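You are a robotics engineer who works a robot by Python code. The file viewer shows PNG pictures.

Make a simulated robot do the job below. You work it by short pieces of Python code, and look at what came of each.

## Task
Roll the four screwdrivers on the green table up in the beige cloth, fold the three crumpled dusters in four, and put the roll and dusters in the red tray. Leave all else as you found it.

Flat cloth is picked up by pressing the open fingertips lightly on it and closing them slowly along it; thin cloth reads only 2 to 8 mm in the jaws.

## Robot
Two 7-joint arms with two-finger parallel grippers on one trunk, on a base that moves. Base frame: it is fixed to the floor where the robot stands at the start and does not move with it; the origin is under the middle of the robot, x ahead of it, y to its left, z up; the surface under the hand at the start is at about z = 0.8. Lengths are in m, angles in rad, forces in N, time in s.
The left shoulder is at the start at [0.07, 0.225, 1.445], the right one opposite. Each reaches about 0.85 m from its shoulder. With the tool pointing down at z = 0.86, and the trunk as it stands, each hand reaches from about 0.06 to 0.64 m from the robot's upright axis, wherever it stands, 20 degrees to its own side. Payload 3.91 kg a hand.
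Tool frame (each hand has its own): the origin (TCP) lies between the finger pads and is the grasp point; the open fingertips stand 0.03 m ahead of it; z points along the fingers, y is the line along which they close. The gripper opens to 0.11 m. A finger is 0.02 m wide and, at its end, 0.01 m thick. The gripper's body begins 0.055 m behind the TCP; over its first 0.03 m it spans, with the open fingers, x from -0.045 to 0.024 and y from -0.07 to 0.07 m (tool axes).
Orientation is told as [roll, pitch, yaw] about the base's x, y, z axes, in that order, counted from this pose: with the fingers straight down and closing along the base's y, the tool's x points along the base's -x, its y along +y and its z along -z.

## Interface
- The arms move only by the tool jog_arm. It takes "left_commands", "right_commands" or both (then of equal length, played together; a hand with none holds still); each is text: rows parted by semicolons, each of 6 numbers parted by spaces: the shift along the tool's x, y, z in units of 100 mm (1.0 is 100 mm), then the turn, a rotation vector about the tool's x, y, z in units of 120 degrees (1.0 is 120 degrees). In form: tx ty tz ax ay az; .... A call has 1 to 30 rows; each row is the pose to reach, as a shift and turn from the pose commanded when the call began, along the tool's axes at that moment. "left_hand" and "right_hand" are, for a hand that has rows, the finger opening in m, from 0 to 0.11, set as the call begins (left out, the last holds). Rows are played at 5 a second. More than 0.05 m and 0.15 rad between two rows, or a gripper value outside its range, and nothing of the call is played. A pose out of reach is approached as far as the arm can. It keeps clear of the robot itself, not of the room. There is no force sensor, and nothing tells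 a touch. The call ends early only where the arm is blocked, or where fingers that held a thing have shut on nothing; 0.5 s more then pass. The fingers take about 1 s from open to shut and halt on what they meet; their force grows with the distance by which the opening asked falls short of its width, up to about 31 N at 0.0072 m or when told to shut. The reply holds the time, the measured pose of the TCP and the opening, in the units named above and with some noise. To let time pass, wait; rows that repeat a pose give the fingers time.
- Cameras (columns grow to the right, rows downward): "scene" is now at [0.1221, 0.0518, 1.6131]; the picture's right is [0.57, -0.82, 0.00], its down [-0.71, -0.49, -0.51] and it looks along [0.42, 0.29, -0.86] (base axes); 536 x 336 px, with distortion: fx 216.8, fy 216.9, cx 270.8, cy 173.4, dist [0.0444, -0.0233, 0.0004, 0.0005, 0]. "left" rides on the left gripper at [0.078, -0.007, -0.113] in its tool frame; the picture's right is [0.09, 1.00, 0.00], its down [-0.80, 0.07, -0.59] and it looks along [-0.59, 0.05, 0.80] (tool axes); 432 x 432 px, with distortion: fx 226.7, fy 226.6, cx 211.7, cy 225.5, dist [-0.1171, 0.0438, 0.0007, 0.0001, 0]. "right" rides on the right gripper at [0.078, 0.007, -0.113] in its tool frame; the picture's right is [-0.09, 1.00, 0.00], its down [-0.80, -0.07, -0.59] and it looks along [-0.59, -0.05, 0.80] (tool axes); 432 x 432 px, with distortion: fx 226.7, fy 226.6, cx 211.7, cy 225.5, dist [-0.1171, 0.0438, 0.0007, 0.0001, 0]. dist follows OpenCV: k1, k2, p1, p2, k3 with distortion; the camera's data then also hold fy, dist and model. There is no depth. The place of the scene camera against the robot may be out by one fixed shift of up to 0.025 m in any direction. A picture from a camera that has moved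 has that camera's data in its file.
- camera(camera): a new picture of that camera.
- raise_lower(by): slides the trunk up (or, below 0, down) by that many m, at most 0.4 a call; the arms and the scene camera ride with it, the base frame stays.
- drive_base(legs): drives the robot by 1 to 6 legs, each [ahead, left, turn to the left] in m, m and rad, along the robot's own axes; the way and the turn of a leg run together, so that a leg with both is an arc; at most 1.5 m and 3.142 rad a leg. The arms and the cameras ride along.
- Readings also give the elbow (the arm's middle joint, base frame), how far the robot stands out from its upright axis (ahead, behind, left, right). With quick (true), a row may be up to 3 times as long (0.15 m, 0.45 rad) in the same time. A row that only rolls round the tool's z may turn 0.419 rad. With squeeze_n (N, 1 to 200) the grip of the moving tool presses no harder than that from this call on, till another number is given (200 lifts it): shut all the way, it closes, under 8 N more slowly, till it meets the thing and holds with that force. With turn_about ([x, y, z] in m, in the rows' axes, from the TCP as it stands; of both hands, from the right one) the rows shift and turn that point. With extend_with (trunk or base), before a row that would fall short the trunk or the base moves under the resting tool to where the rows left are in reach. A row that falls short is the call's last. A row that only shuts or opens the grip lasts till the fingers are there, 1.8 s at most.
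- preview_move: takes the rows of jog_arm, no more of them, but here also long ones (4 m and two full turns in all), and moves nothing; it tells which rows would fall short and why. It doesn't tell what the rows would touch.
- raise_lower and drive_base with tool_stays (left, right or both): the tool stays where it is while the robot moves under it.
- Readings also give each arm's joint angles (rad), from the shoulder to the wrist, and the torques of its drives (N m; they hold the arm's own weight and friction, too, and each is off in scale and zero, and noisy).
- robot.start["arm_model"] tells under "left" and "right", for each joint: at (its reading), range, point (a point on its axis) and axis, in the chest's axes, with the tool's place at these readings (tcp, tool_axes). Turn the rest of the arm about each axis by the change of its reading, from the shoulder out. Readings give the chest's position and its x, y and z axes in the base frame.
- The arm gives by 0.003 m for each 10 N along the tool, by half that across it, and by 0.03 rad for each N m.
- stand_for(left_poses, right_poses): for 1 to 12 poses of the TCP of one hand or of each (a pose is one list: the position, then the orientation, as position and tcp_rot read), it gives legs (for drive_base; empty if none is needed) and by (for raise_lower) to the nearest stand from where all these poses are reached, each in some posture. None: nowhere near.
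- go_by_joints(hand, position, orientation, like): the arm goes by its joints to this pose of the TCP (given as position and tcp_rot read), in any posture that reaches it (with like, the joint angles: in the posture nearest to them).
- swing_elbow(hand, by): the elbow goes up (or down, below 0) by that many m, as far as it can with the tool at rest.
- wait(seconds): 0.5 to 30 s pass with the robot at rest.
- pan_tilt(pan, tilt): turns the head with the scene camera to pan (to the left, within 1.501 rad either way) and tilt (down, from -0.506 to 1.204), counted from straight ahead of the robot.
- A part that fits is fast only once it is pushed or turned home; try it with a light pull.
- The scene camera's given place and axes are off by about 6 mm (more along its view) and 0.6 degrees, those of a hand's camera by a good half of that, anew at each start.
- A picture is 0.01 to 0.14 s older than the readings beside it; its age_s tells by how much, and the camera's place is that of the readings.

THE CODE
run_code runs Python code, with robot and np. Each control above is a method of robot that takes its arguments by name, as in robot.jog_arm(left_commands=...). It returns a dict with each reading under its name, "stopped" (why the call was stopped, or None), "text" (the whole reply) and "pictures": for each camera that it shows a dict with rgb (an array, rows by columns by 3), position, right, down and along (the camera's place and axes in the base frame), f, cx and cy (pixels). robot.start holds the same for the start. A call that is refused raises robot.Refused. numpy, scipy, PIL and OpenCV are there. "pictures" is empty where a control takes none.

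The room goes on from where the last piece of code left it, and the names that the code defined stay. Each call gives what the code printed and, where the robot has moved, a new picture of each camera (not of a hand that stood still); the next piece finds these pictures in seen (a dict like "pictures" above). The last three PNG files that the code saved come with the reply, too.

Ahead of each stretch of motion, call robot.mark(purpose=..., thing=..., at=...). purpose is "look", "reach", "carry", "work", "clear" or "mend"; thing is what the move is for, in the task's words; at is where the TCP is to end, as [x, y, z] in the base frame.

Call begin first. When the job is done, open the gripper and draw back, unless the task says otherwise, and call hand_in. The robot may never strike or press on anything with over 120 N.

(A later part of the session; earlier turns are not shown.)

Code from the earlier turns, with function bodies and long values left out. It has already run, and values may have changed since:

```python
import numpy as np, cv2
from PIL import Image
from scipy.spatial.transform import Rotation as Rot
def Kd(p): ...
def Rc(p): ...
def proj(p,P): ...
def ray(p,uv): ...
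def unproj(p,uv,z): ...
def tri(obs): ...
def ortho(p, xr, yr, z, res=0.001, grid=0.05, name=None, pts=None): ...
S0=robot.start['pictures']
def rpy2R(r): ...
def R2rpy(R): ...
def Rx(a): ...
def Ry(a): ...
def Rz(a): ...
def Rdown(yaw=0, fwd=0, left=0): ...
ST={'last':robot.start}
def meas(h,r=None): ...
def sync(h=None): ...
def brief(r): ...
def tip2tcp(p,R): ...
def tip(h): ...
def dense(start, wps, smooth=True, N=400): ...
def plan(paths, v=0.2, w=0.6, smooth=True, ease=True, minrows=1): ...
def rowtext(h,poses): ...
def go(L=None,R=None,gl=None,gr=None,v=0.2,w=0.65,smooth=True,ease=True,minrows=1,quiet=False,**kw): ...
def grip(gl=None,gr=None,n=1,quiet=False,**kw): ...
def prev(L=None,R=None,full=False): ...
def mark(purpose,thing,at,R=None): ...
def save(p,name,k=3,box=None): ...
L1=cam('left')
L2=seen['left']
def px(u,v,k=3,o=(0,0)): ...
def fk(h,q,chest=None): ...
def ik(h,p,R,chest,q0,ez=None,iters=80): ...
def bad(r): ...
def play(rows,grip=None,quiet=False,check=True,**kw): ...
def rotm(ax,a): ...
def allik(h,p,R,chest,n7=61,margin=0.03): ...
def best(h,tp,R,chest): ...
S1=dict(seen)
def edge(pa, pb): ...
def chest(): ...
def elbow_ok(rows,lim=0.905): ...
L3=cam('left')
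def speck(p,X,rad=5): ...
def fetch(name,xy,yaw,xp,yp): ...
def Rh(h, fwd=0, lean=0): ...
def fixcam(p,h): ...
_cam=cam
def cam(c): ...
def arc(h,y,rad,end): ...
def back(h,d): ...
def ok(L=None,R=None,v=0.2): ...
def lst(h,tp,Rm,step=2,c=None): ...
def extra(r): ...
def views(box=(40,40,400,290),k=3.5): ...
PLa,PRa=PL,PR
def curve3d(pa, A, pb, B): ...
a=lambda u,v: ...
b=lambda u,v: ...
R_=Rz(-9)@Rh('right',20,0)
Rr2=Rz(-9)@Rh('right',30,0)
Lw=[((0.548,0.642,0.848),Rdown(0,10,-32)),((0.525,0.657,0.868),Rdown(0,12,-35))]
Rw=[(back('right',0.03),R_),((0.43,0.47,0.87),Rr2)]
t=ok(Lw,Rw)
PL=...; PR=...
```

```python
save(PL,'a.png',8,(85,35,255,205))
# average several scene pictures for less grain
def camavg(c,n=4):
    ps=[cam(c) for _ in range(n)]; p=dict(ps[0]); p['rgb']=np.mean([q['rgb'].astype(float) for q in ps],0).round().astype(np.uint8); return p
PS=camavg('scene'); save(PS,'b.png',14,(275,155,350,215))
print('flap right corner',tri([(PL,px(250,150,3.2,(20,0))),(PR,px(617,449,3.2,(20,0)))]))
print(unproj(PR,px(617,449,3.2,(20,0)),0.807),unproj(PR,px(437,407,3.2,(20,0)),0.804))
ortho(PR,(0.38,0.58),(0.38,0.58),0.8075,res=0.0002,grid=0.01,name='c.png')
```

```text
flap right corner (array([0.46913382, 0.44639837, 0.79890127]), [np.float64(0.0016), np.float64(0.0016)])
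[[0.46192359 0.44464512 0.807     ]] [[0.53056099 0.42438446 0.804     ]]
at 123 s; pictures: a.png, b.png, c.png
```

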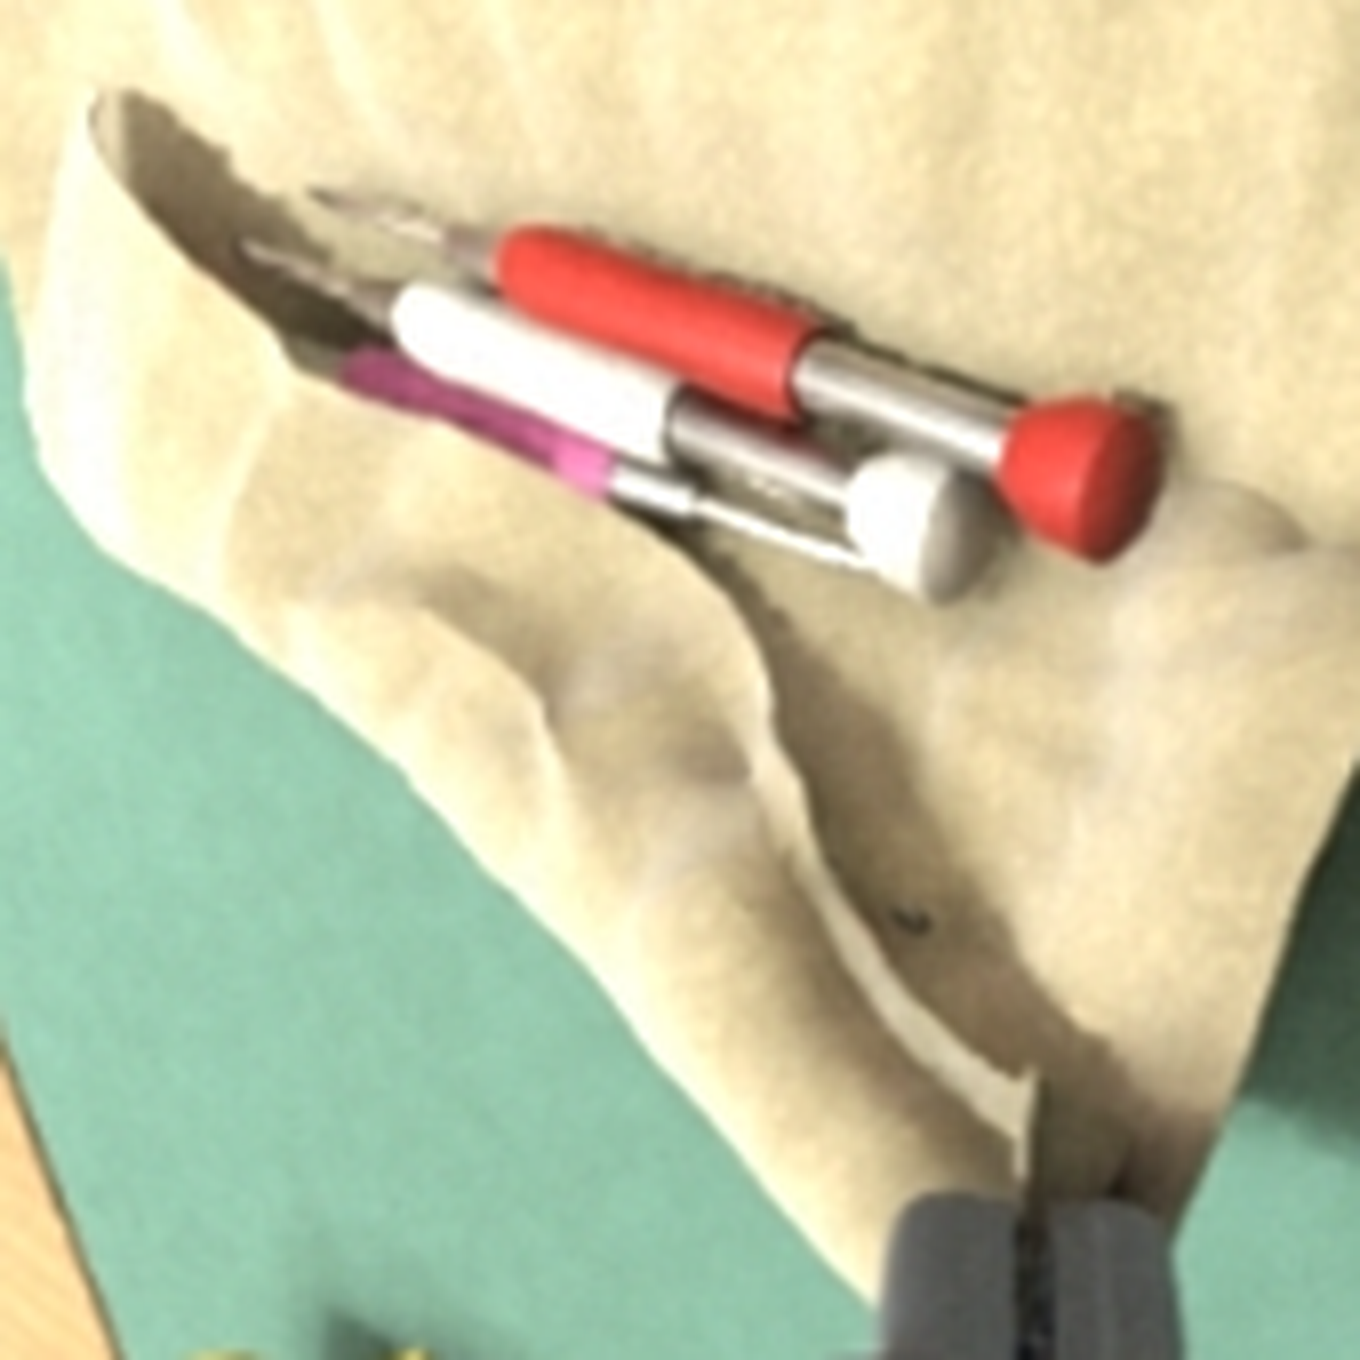

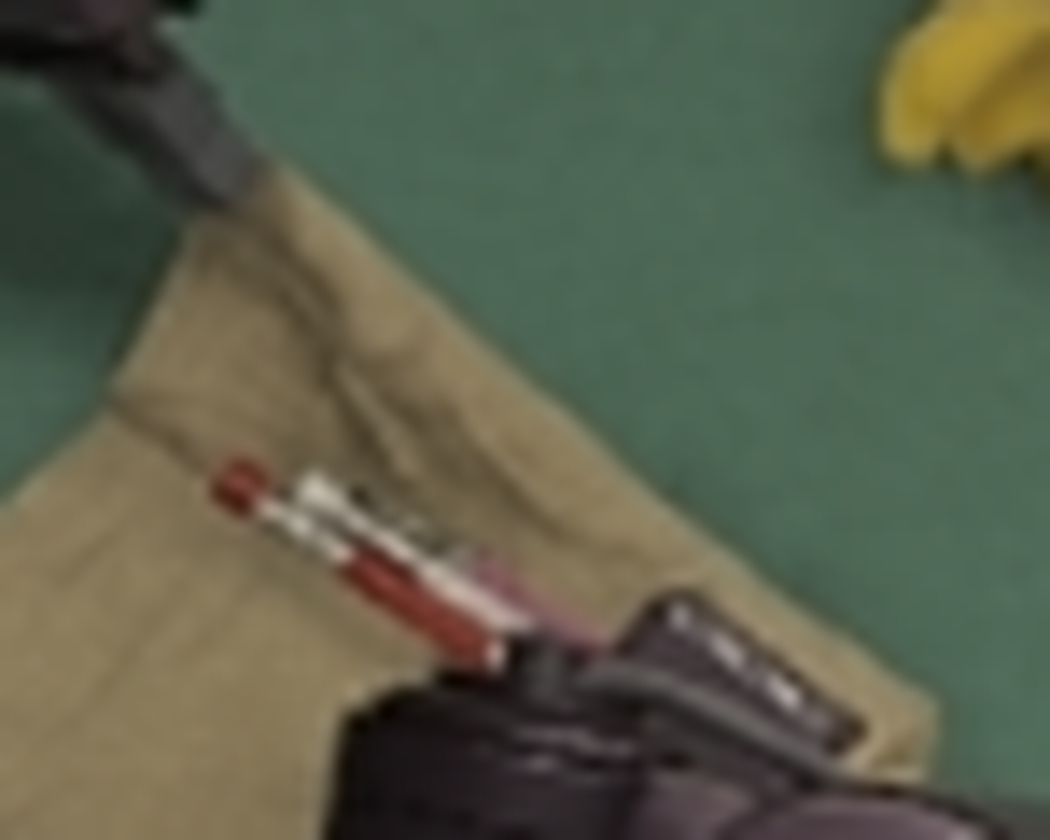

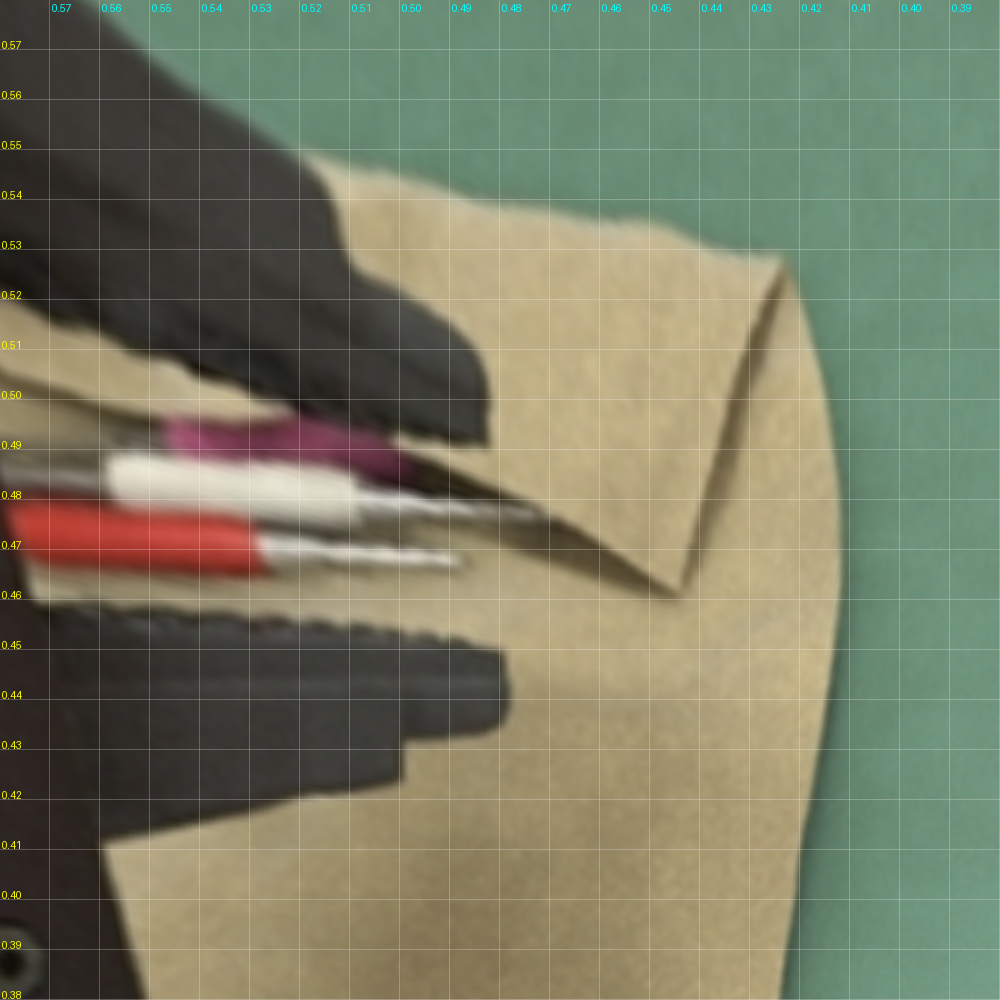

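```python
Rc_=Rdown(22)
mark('mend','right corner of the flap',(0.469,0.4475,0.833))
Lw=[((0.532,0.653,0.856),Rdown(0,12,-35))]
go(L=Lw,R=[((0.466,0.446,0.83),Rc_)],gr=0.044,v=0.1)
PR=cam('right'); ortho(PR,(0.42,0.56),(0.39,0.53),0.806,res=0.00015,grid=0.01,name='a.png'); save(PR,'b.png',5,(110,70,330,260))
```

```text
t 126.7 stopped: None
  left [0.5261, 0.6699, 0.8809] [-35.3, -9.8, 6.8] open 0.0016 err mm [0.3, 0.1, 0.9] elbow [0.207, 0.823, 1.215] q [0.543, 0.681, -0.759, 0.977, -0.998, 0.04, 1.433]
  right [0.466, 0.4451, 0.8601] [-0.3, 0.1, 22.0] open 0.0437 err mm [0.0, -0.9, 0.1] elbow [0.187, 0.239, 1.141] q [0.346, -0.112, -0.569, 1.031, -0.442, -1.36, 0.62]
at 127 s; pictures: scene, right, left, a.png, b.png
```

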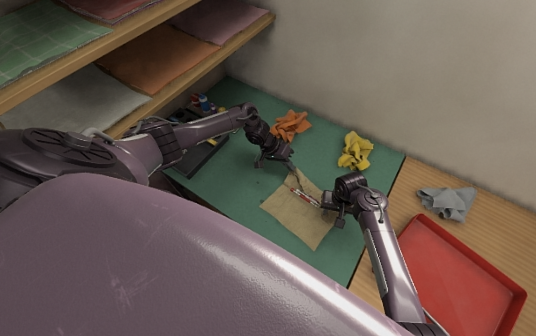

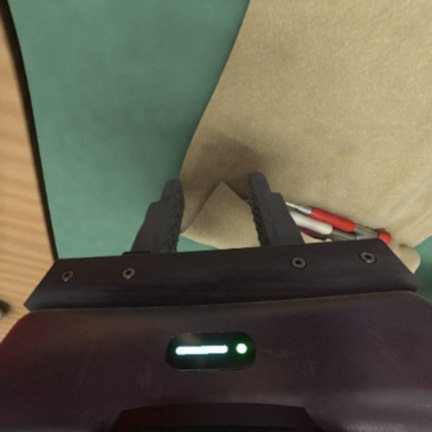

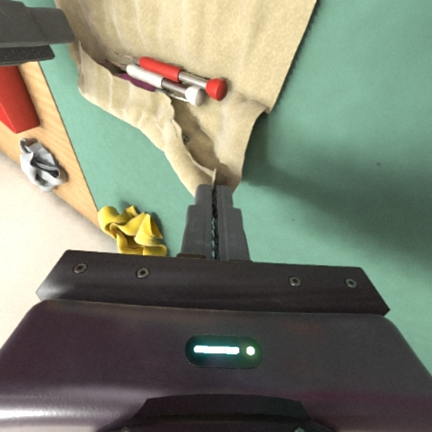

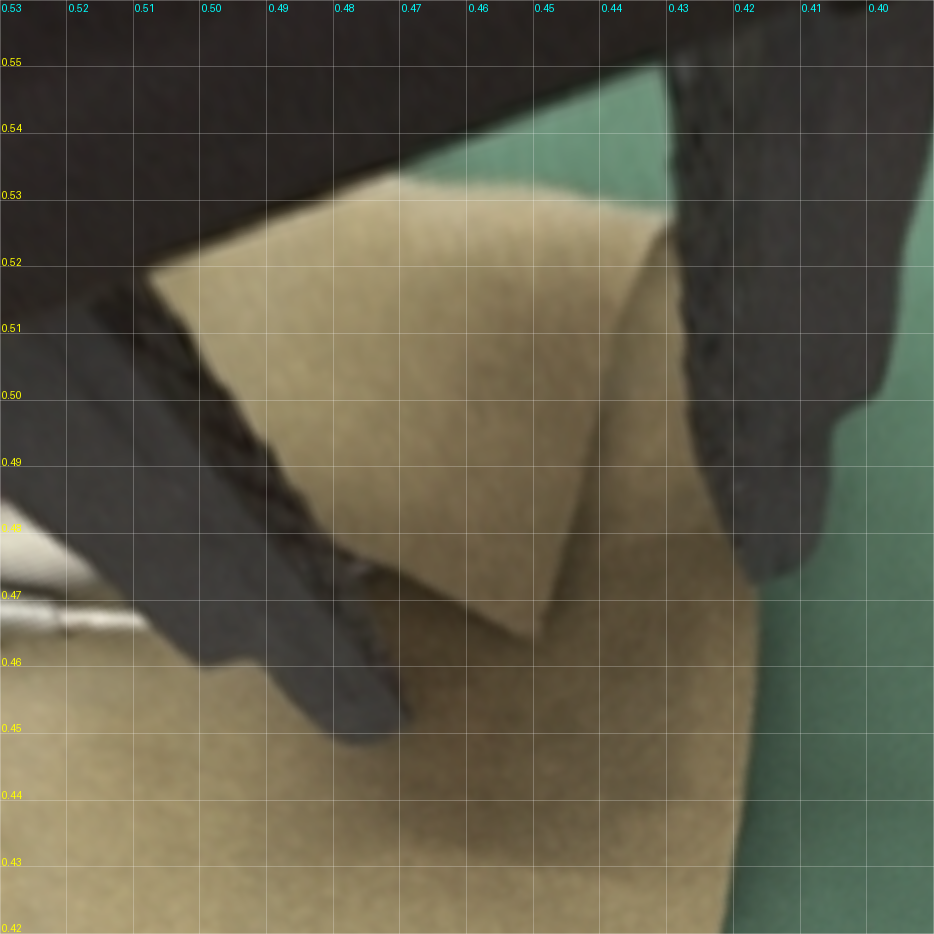

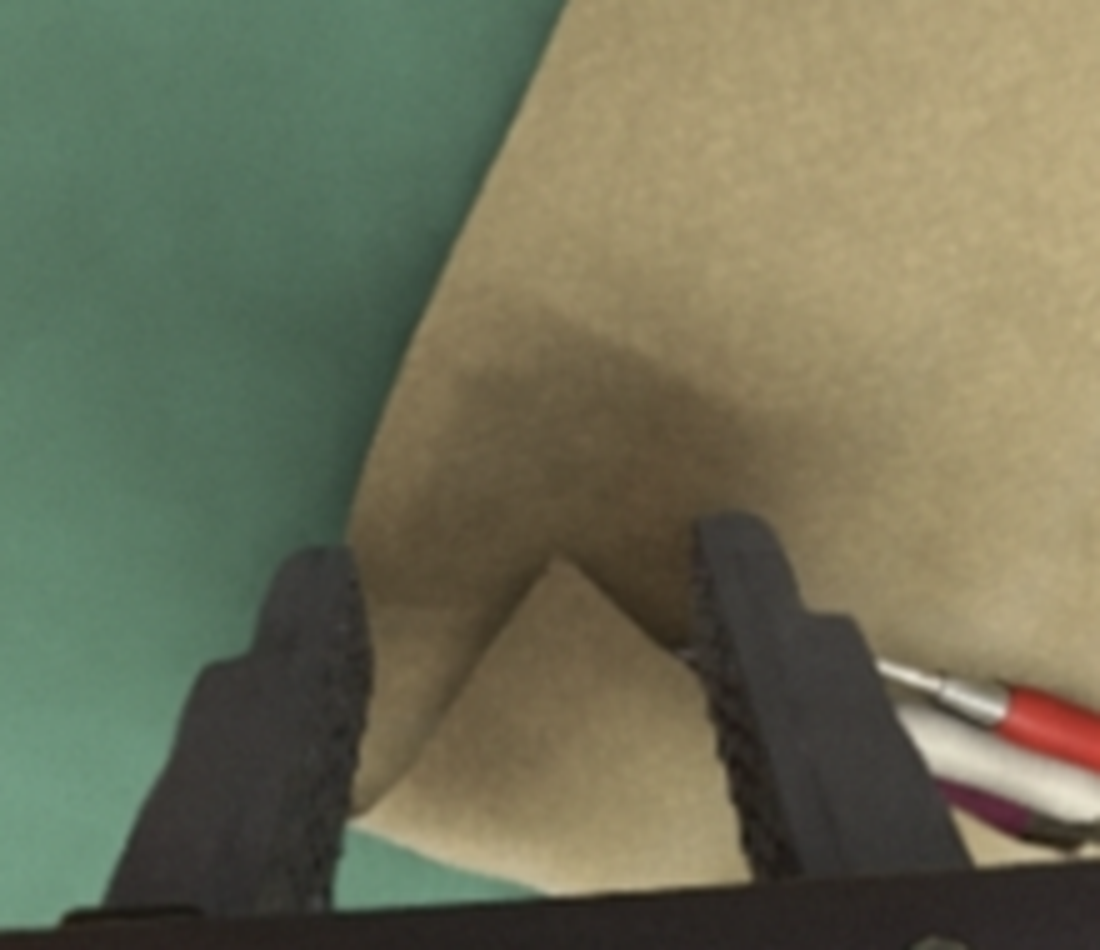

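```python
go(R=[((0.4705,0.4530,0.8025),Rc_)],gr=0.036,v=0.06,quiet=True)
r=grip(gr=0.0,squeeze_n=7)
PL,PR=views((60,30,360,270),4)
```

```text
t 131.0 stopped: None
  left [0.5258, 0.6697, 0.8806] [-35.3, -9.8, 6.8] open 0.0016 err mm [0.0, -0.1, 0.6] elbow [0.207, 0.823, 1.215] q [0.541, 0.681, -0.759, 0.979, -0.998, 0.04, 1.433]
  right [0.4702, 0.4518, 0.8321] [0.0, 0.1, 22.0] open 0.0016 err mm [-0.3, -1.2, -0.4] elbow [0.202, 0.248, 1.149] q [0.405, -0.14, -0.607, 0.864, -0.389, -1.25, 0.599]
at 131 s; pictures: scene, right, a.png, b.png
```

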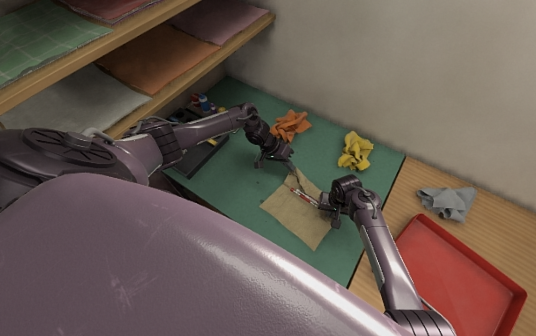

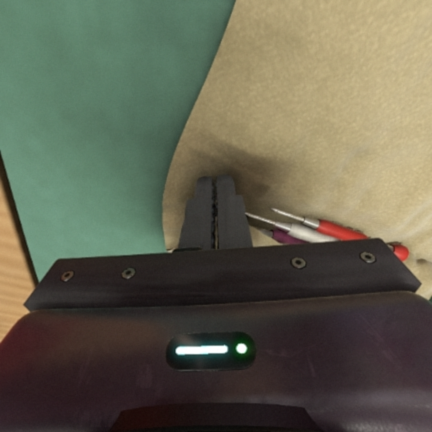

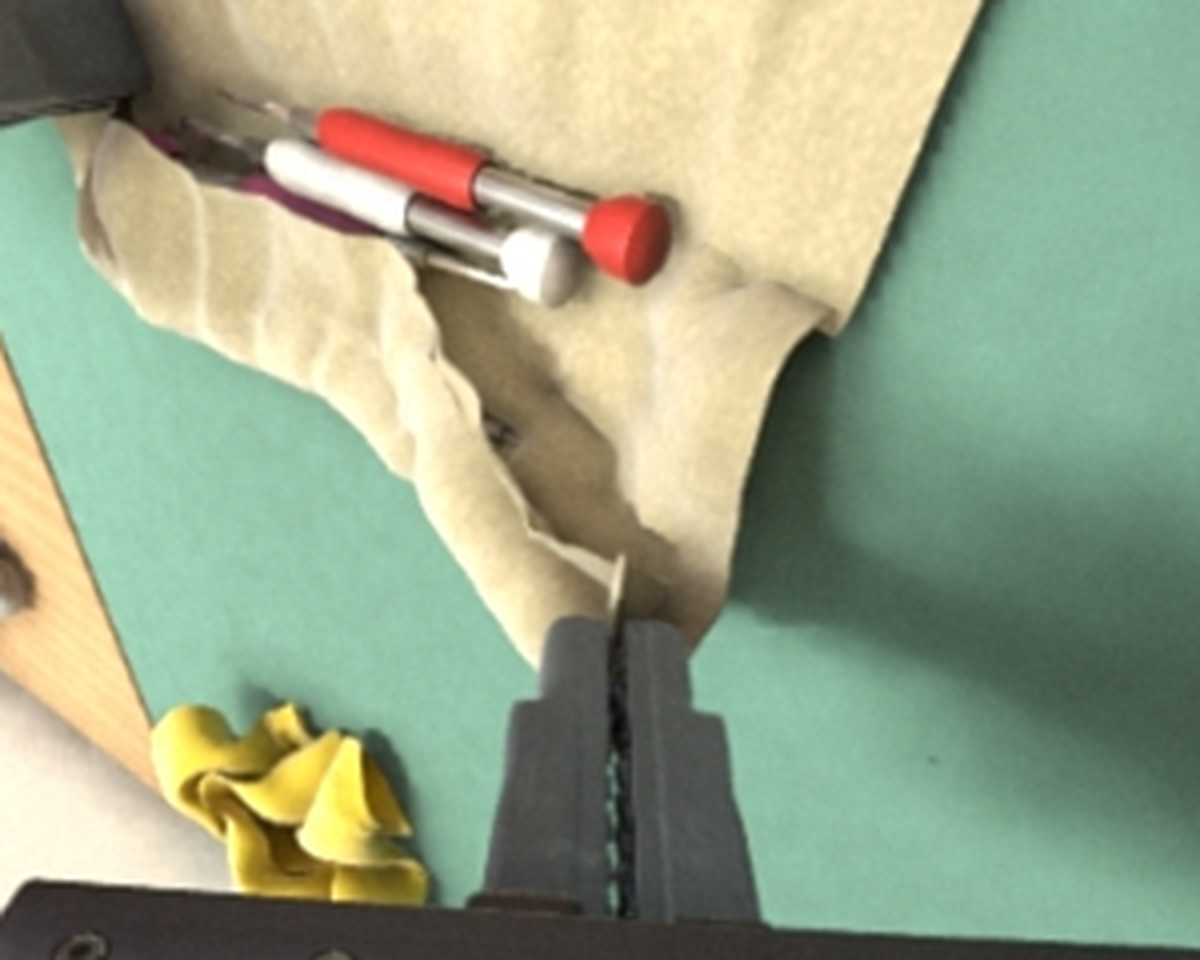

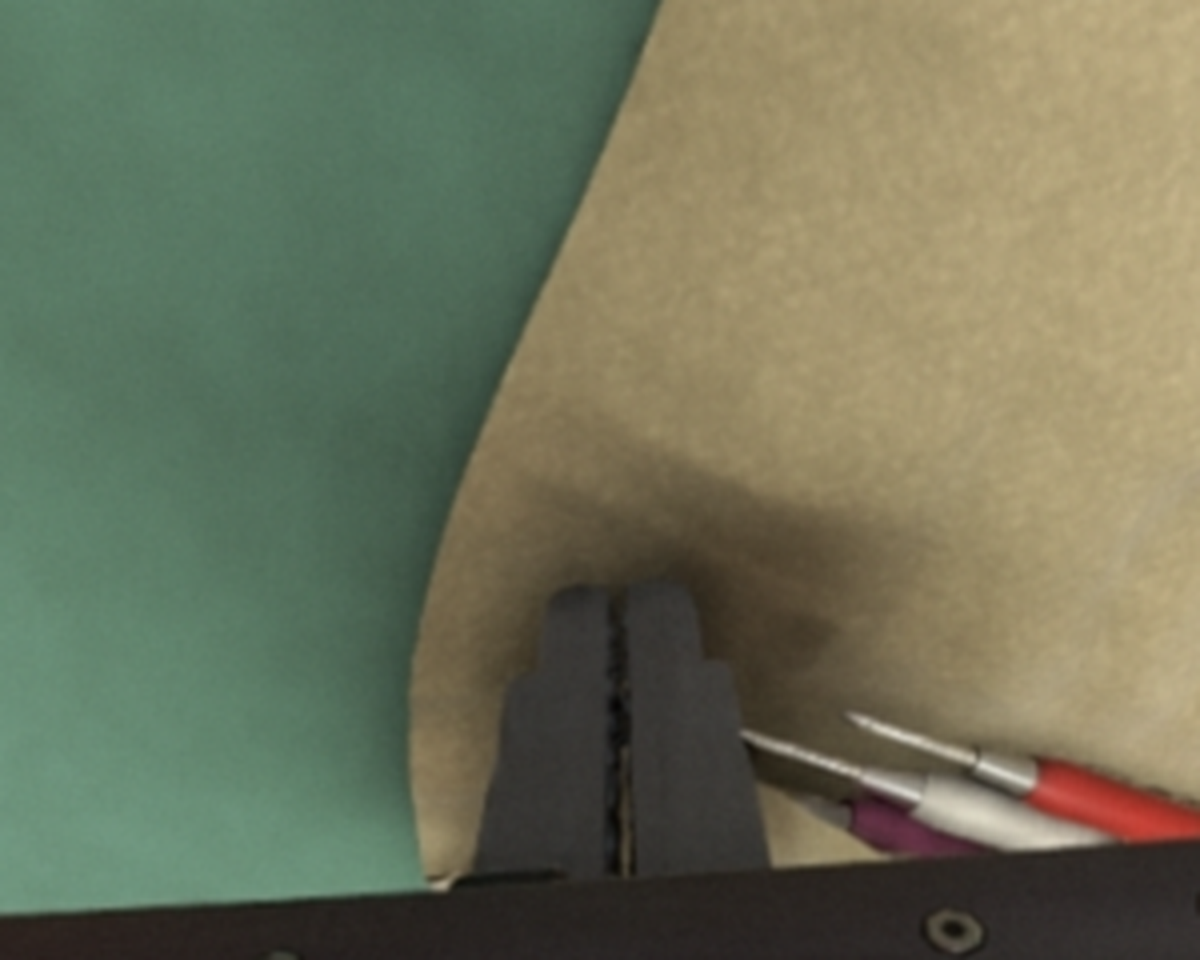

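```python
R2_=Rdown(15,15,5)
mark('mend','flap of the beige cloth',(0.545,0.42,0.855),R2_)
Rw=[((0.478,0.446,0.83),Rdown(20,4,2)),((0.51,0.43,0.856),Rdown(18,10,4)),((0.548,0.42,0.855),R2_)]
t=ok(R=Rw); print(t)
if t=='OK':
    go(R=Rw,v=0.08,squeeze_n=14)
    PL,PR=views((0,20,432,280),3)
    save(camavg('scene'),'c.png',10,(255,140,375,260))
```

```text
OK
t 133.2 stopped: None
  left [0.5258, 0.6694, 0.8805] [-35.3, -9.8, 6.8] open 0.0016 err mm [0.0, -0.4, 0.5] elbow [0.207, 0.823, 1.215] q [0.541, 0.681, -0.759, 0.976, -0.998, 0.042, 1.431]
  right [0.5396, 0.4168, 0.8839] [1.0, -15.8, 14.0] open 0.0014 err mm [-0.6, -0.7, 0.0] elbow [0.198, 0.203, 1.143] q [0.384, 0.012, -0.609, 1.117, -0.349, -1.133, 0.695]
at 134 s; pictures: scene, right, a.png, b.png, c.png
```

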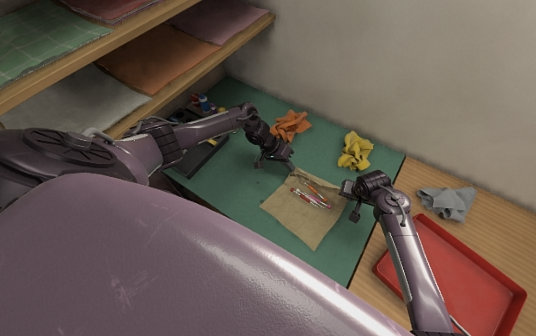

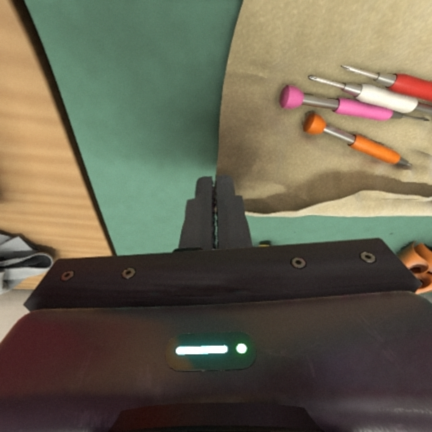

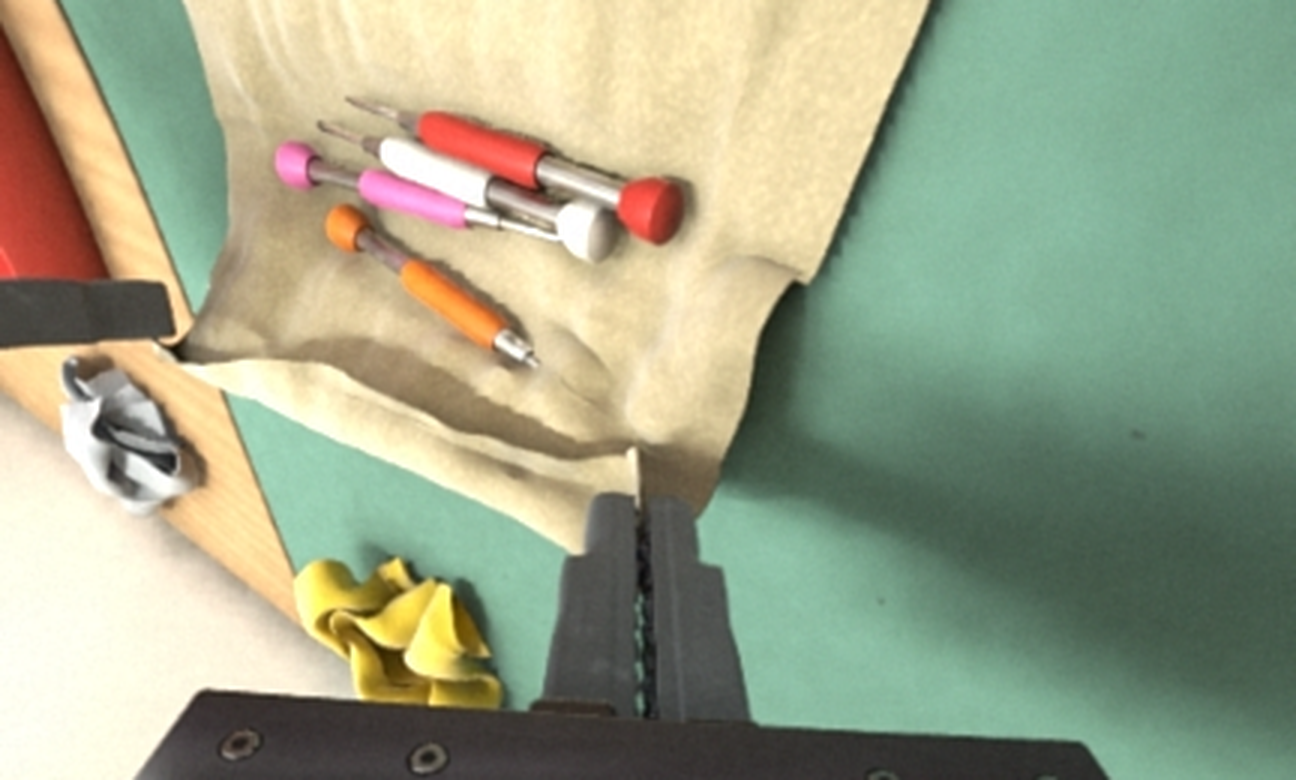

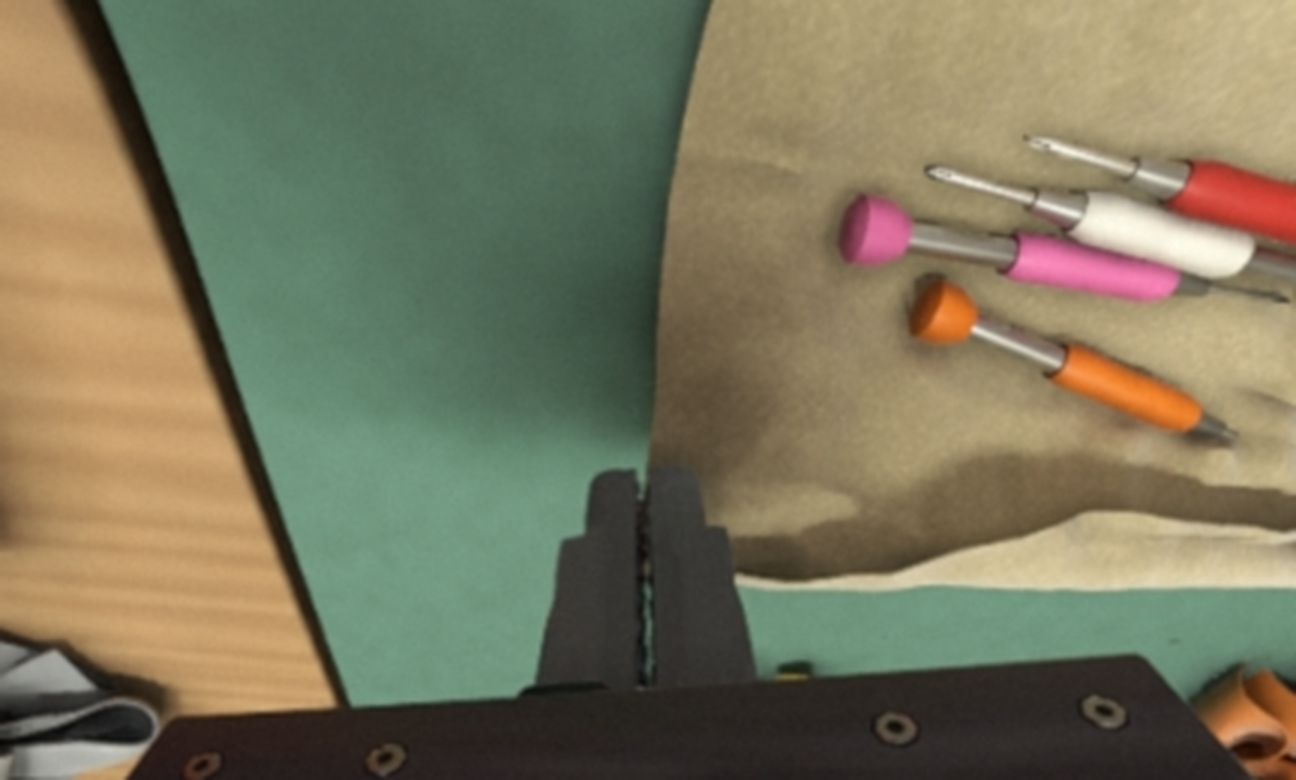

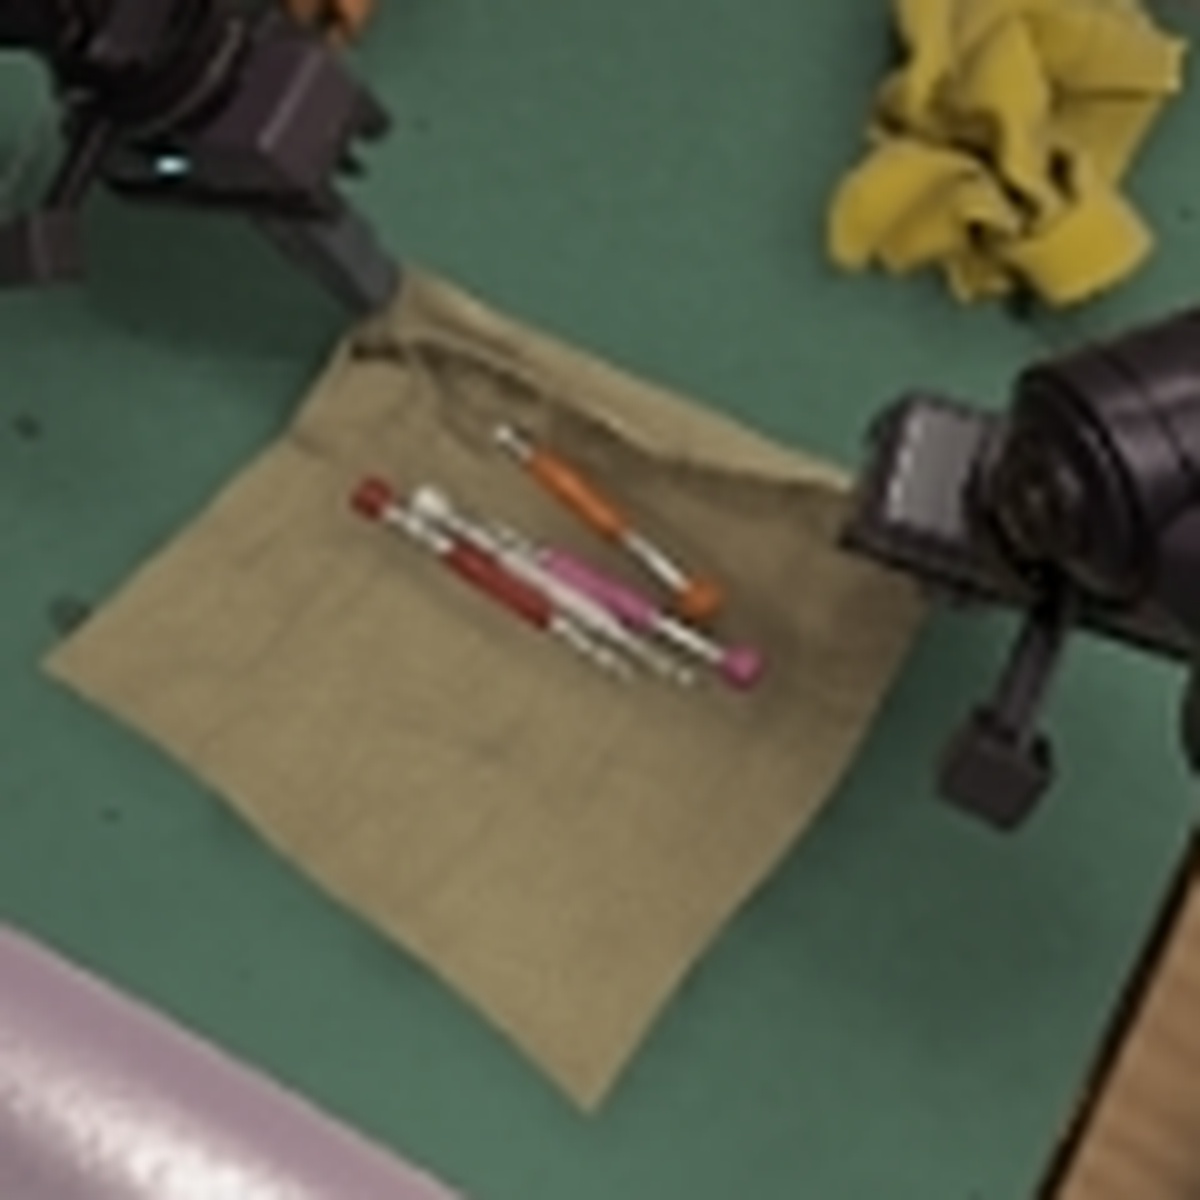

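```python
PS=camavg('scene')
ortho(PS,(0.28,0.64),(0.38,0.74),0.802,res=0.0004,grid=0.02,name='a.png')
ortho(PR,(0.44,0.60),(0.40,0.62),0.8075,res=0.0002,grid=0.01,name='b.png')
l=lambda u,v:px(u,v,3,(0,20))
for nm,A_,B_ in (('orange cap',(345,228),(943,311)),('orange handle start',(407,268),(1060,360)),('orange handle end',(500,337),(1198,420)),('entry',(536,362),(1236,438)),('pink cap',(297,164),(875,230)),('white tip',(319,124),(926,172)),('red tip',(347,98),(1028,140))):
    X,e=tri([(PL,l(*A_)),(PR,l(*B_))]); print(nm,X.round(4),e)
```

```text
orange cap [0.5082 0.492  0.8107] [np.float64(0.0042), np.float64(0.0042)]
orange handle start [0.5123 0.529  0.815 ] [np.float64(0.0033), np.float64(0.0033)]
orange handle end [0.5185 0.5776 0.822 ] [np.float64(0.003), np.float64(0.003)]
entry [0.5209 0.5931 0.8234] [np.float64(0.0026), np.float64(0.0026)]
pink cap [0.4928 0.4665 0.8086] [np.float64(0.0041), np.float64(0.0041)]
white tip [0.48   0.4754 0.8027] [np.float64(0.0039), np.float64(0.0039)]
red tip [0.4695 0.4949 0.8036] [np.float64(0.0041), np.float64(0.0041)]
at 134 s; pictures: a.png, b.png
```

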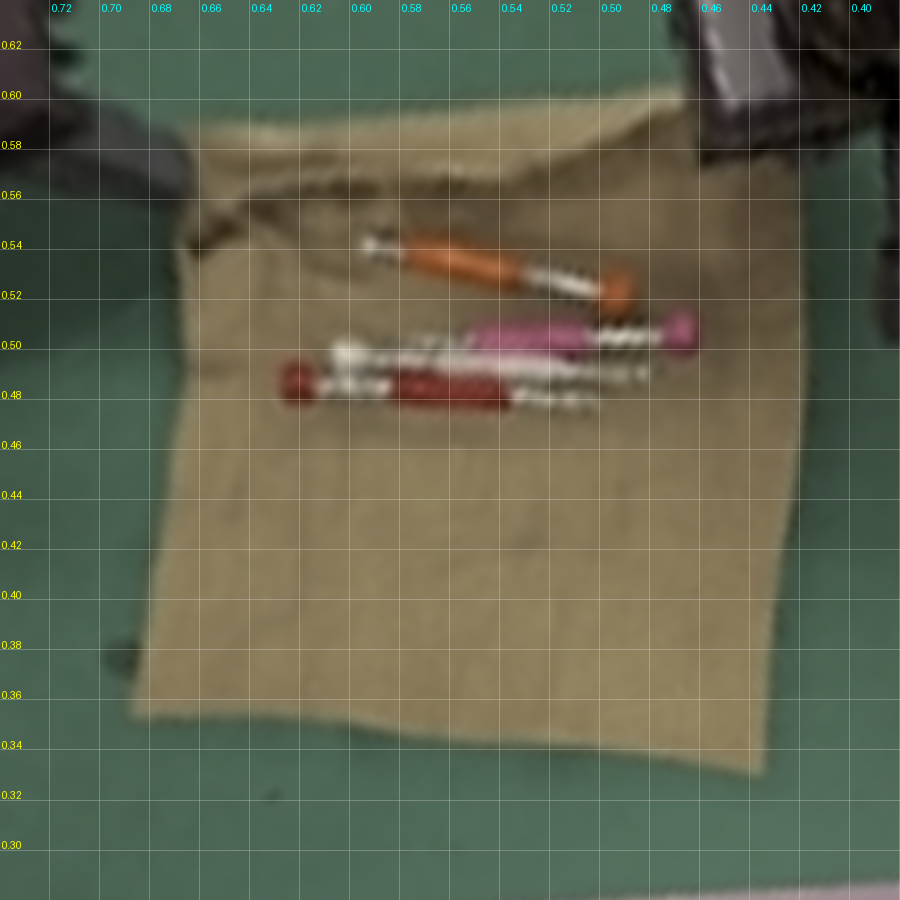

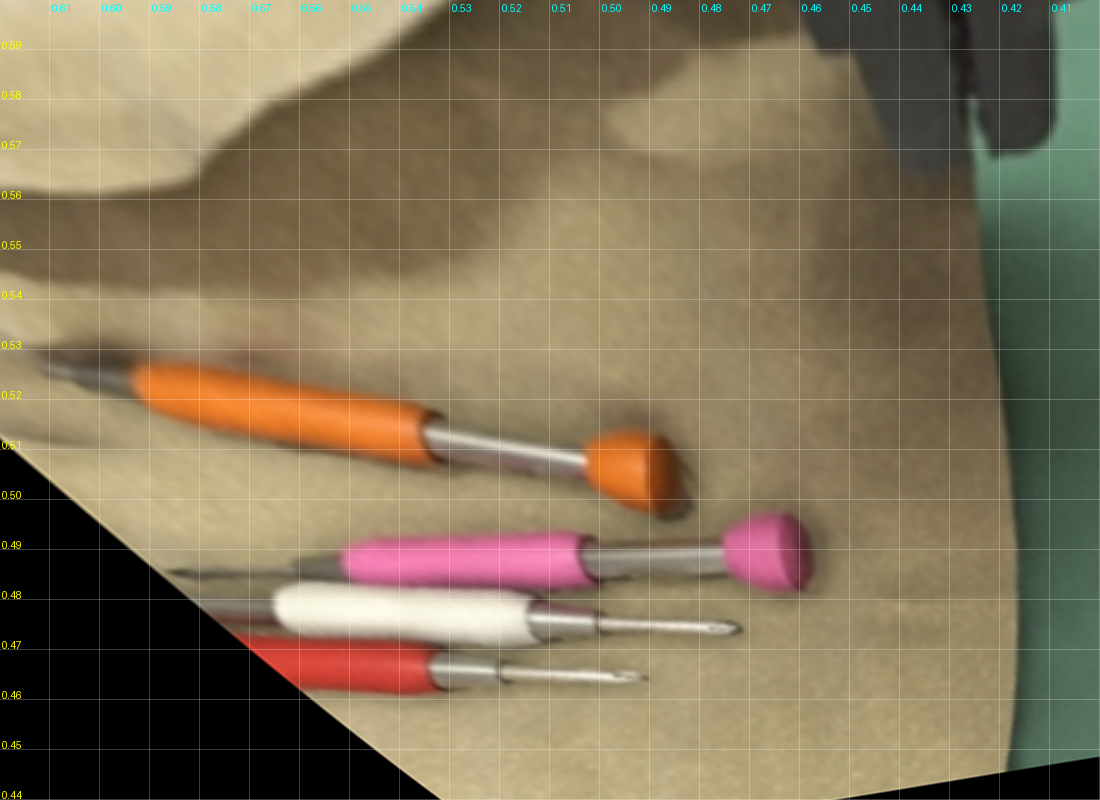

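```python
def tile(crops,name,k):
    ims=[Image.fromarray(p['rgb']).crop(b).resize(((b[2]-b[0])*k,(b[3]-b[1])*k),Image.BICUBIC) for p,b in crops]
    W=sum(i.width for i in ims); o=Image.new('RGB',(W,ims[0].height)); x=0
    for i in ims: o.paste(i,(x,0)); x+=i.width
    o.save(name)
tile([(S0['left'],(110,165,150,215)),(S0['left'],(275,175,315,225))],'a.png',16)
tile([(S0['right'],(110,165,150,215)),(S0['right'],(280,155,320,205))],'b.png',16)
for h in ('left','right'):
    pp,Rr=meas(h,robot.start)
    print(h,proj(S0[h],[pp+Rr@np.array([sx*0.01,s*0.055,0.03]) for sx in (1,-1) for s in (-1,1)]).round(1).tolist(), (Rr.T@(S0[h]['position']-pp)).round(4))
```

```text
left [[132.8, 177.1], [288.8, 189.4], [135.8, 201.9], [281.6, 212.7]] [ 0.0788 -0.0064 -0.1135]
right [[133.2, 189.6], [290.3, 177.0], [140.6, 213.0], [287.4, 202.0]] [ 0.0782  0.007  -0.1124]
at 134 s; pictures: a.png, b.png
```

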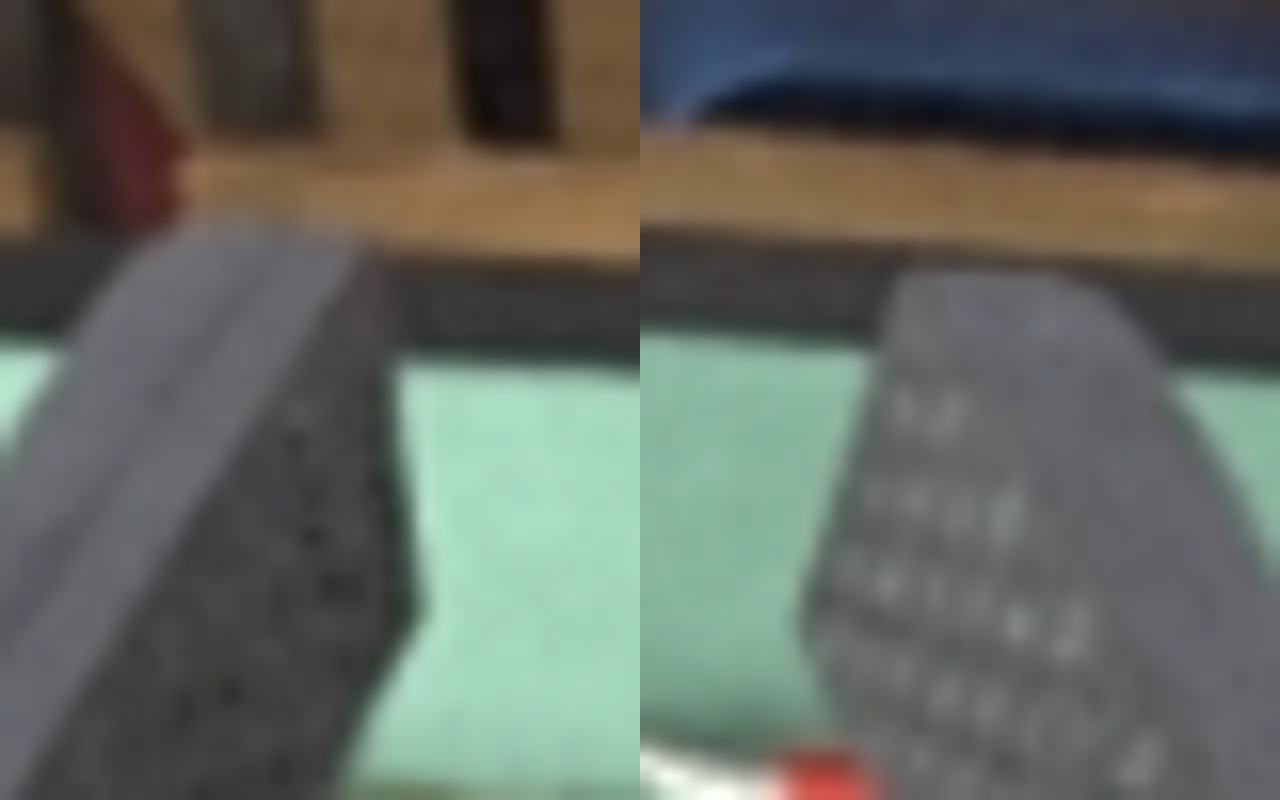

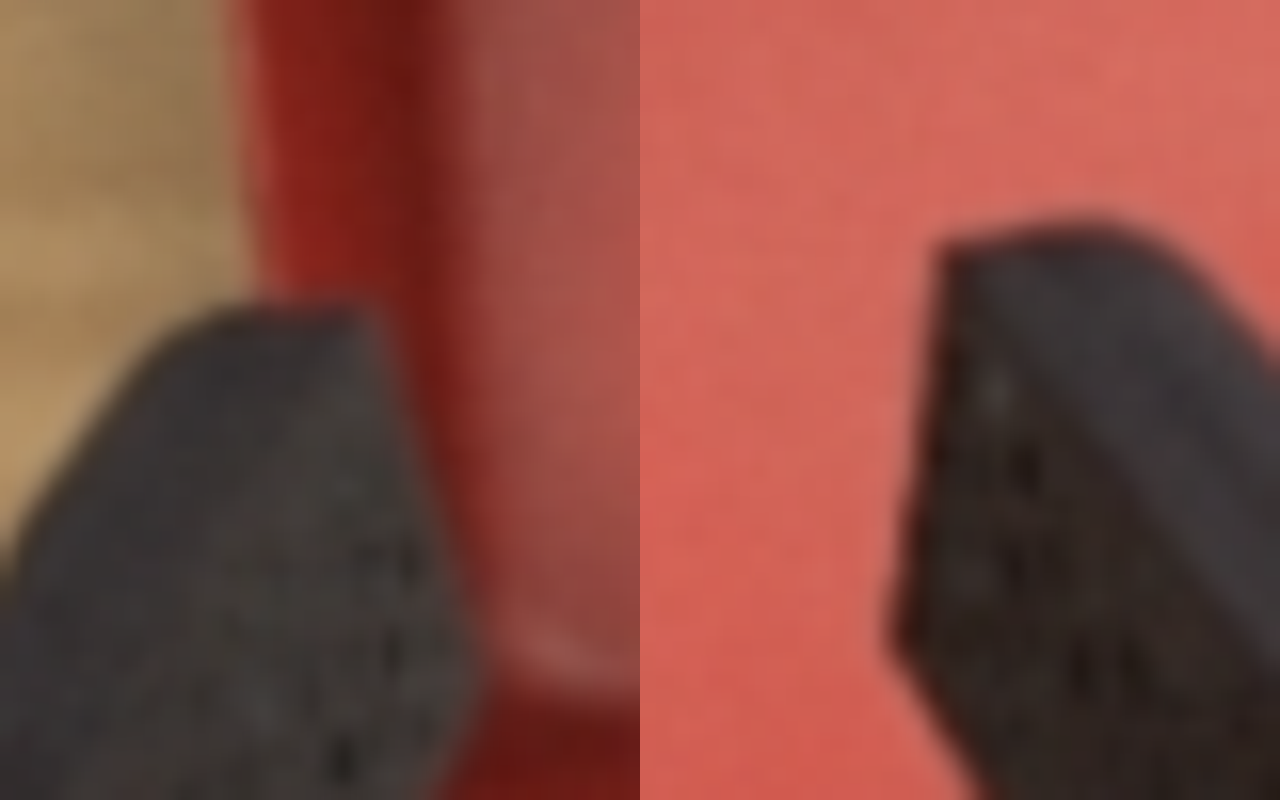

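```python
from scipy.optimize import least_squares
def corr(p,d):
    p=dict(p); C=Rc(p); p['position']=np.array(p['position'])+C.T@d[:3]
    C2=Rot.from_rotvec(d[3:]).as_matrix()@C; p['right'],p['down'],p['along']=C2
    return p
def unfix(p):
    p=dict(p); p['position']=p['position']+0.0025*np.array(p['right']); return p
TOOLCAM={}
for h in ('left','right'):
    pp,Rr=meas(h,robot.start); p=dict(S0[h])
    p['position']=np.array([0.078,-0.007 if h=='left' else 0.007,-0.113])
    for k in ('right','down','along'): p[k]=Rr.T@np.array(p[k])
    TOOLCAM[h]=p
tipobs={'left':[(133.3,179.0),(290.8,191.1),(136.1,202.9),(284.5,213.9)],'right':[(133.3,183.6),(297.9,169.5),(140.1,207.0),(294.7,194.8)]}
scr={'left':[px(*u) for u in [(240,804),(428,818),(885,844),(1053,848)]],'right':[px(*u,3.5,(40,40)) for u in [(95,823),(310,816),(905,779),(1147,761)]]}
pairs=[((345,228),(943,311)),((407,268),(1060,360)),((500,337),(1198,420)),((536,362),(1236,438)),((297,164),(875,230)),((319,124),(926,172)),((347,98),(1028,140))]
PRu=unfix(PR); PRau=unfix(PRa)
obs=[[('left',PL,l(*A_)),('right',PRu,l(*B_))] for A_,B_ in pairs]
obs.append([('left',PLa,px(232,750,10,(170,110))),('right',PRau,px(858,748,12,(165,170)))])
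stat=[]
for X in [(0.354,0.748,0.8),(0.405,0.778,0.8),(0.49,0.739,0.8),(0.565,0.706,0.8)]:
    o=[(p,speck(p,X)) for p in (L1,L2,S1['left'],L3)]
    stat.append([('left',p,s[0]) for p,s in o if s and s[1]>2.5])
stat.append([('left',L2,px(685,421)),('left',S0['left'],px(781,775)),('left',L3,px(571,607))])
def resid(x):
    d={'left':x[:6],'right':x[6:12]}; out=[]
    sx,sz,sy1,sy2=x[12:16]
    for h in d:
        c=corr(TOOLCAM[h],d[h])
        out+=list((proj(c,[[a*0.01,s*0.055,0.03] for a in (1,-1) for s in (-1,1)])-tipobs[h]).ravel()/0.8)
        out+=list((proj(c,[[sx,y,sz] for y in (-sy1,-sy2,sy2,sy1)])-scr[h]).ravel()/1.0)
        out+=list(d[h][:3]/0.004)+list(d[h][3:]/0.006)
    for k,ob in enumerate(obs+stat):
        cs=[(corr(p,d[h]),uv) for h,p,uv in ob]; X,_=tri(cs)
        if k>=len(obs): out.append((X[2]-0.8)/0.002)
        for c,uv in cs: out+=list((proj(c,X)[0]-uv)/1.0)
    return np.array(out)
sol=least_squares(resid,np.r_[np.zeros(12),0.024,-0.06,0.045,0.027])
print(sol.x.round(4),np.sqrt(np.mean(sol.fun**2)),np.abs(sol.fun).max())
DC={'left':sol.x[:6],'right':sol.x[6:12]}
def cam(c):
    p=_cam(c); return corr(p,DC[c]) if c in DC else p
PLc,PRc=corr(PL,DC['left']),corr(PRu,DC['right'])
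for A_,B_ in pairs:
    X,e=tri([(PLc,l(*A_)),(PRc,l(*B_))]); print(X.round(4),e)
```

```text
[-0.0007 -0.0016  0.0005  0.0012 -0.0013 -0.0017 -0.0019  0.0027  0.0078
  0.0016  0.0031  0.0009  0.0232 -0.0636  0.0452  0.0248] 0.4241240234993794 1.9605561605864166
[0.5112 0.4907 0.8108] [np.float64(0.0006), np.float64(0.0006)]
[0.5156 0.5268 0.8145] [np.float64(0.0002), np.float64(0.0002)]
[0.5221 0.5747 0.8208] [np.float64(0.0003), np.float64(0.0003)]
[0.5247 0.5901 0.822 ] [np.float64(0.0006), np.float64(0.0006)]
[0.496  0.4659 0.8088] [np.float64(0.0002), np.float64(0.0002)]
[0.4834 0.4749 0.8027] [np.float64(0.0001), np.float64(0.0001)]
[0.4731 0.4942 0.8034] [np.float64(0.0), np.float64(0.0)]
at 134 s; pictures: none, as the robot has not moved
```

```python
Rl3=Rdown(0,20,-30); Rr3=Rdown(5,28,5)
Lw=[((0.562,0.659,0.845),Rdown(0,16,-33)),((0.58,0.662,0.818),Rl3)]
Rw=[((0.578,0.415,0.84),Rdown(10,22,5)),((0.598,0.411,0.812),Rr3)]
t=ok(Lw,Rw); print(t)
assert t=='OK'
mark('mend','far edge of the beige cloth',(0.598,0.411,0.812),Rr3)
go(L=Lw,R=Rw,v=0.08,quiet=True)
grip(gr=0.028,quiet=True)
Rg=Rz(-8)@Rh('right',12,0)
Rw=[((0.59,0.413,0.84),Rdown(12,26,5)),((0.512,0.488,0.845),Rg)]
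t=ok(R=Rw); print(t)
assert t=='OK'
mark('mend','orange screwdriver',(0.512,0.488,0.845),Rg)
go(R=Rw,v=0.15)
PL,PR=views((0,0,432,280),3)
ortho(PR,(0.44,0.62),(0.40,0.62),0.808,res=0.0002,grid=0.01,name='c.png')
```

```text
OK
OK
t 139.7 stopped: None
  left [0.57, 0.6761, 0.8427] [-31.7, -17.2, 10.4] open 0.0016 err mm [0.3, 0.0, 0.3] elbow [0.228, 0.791, 1.204] q [0.592, 0.559, -0.801, 0.759, -0.799, 0.028, 1.312]
  right [0.5054, 0.4883, 0.8742] [-12.1, 0.2, 82.1] open 0.0283 err mm [-0.4, -0.6, -0.1] elbow [0.259, 0.24, 1.184] q [0.653, -0.094, -1.012, 0.841, -0.7, -1.087, 0.176]
at 140 s; pictures: scene, right, left, a.png, b.png, c.png
```

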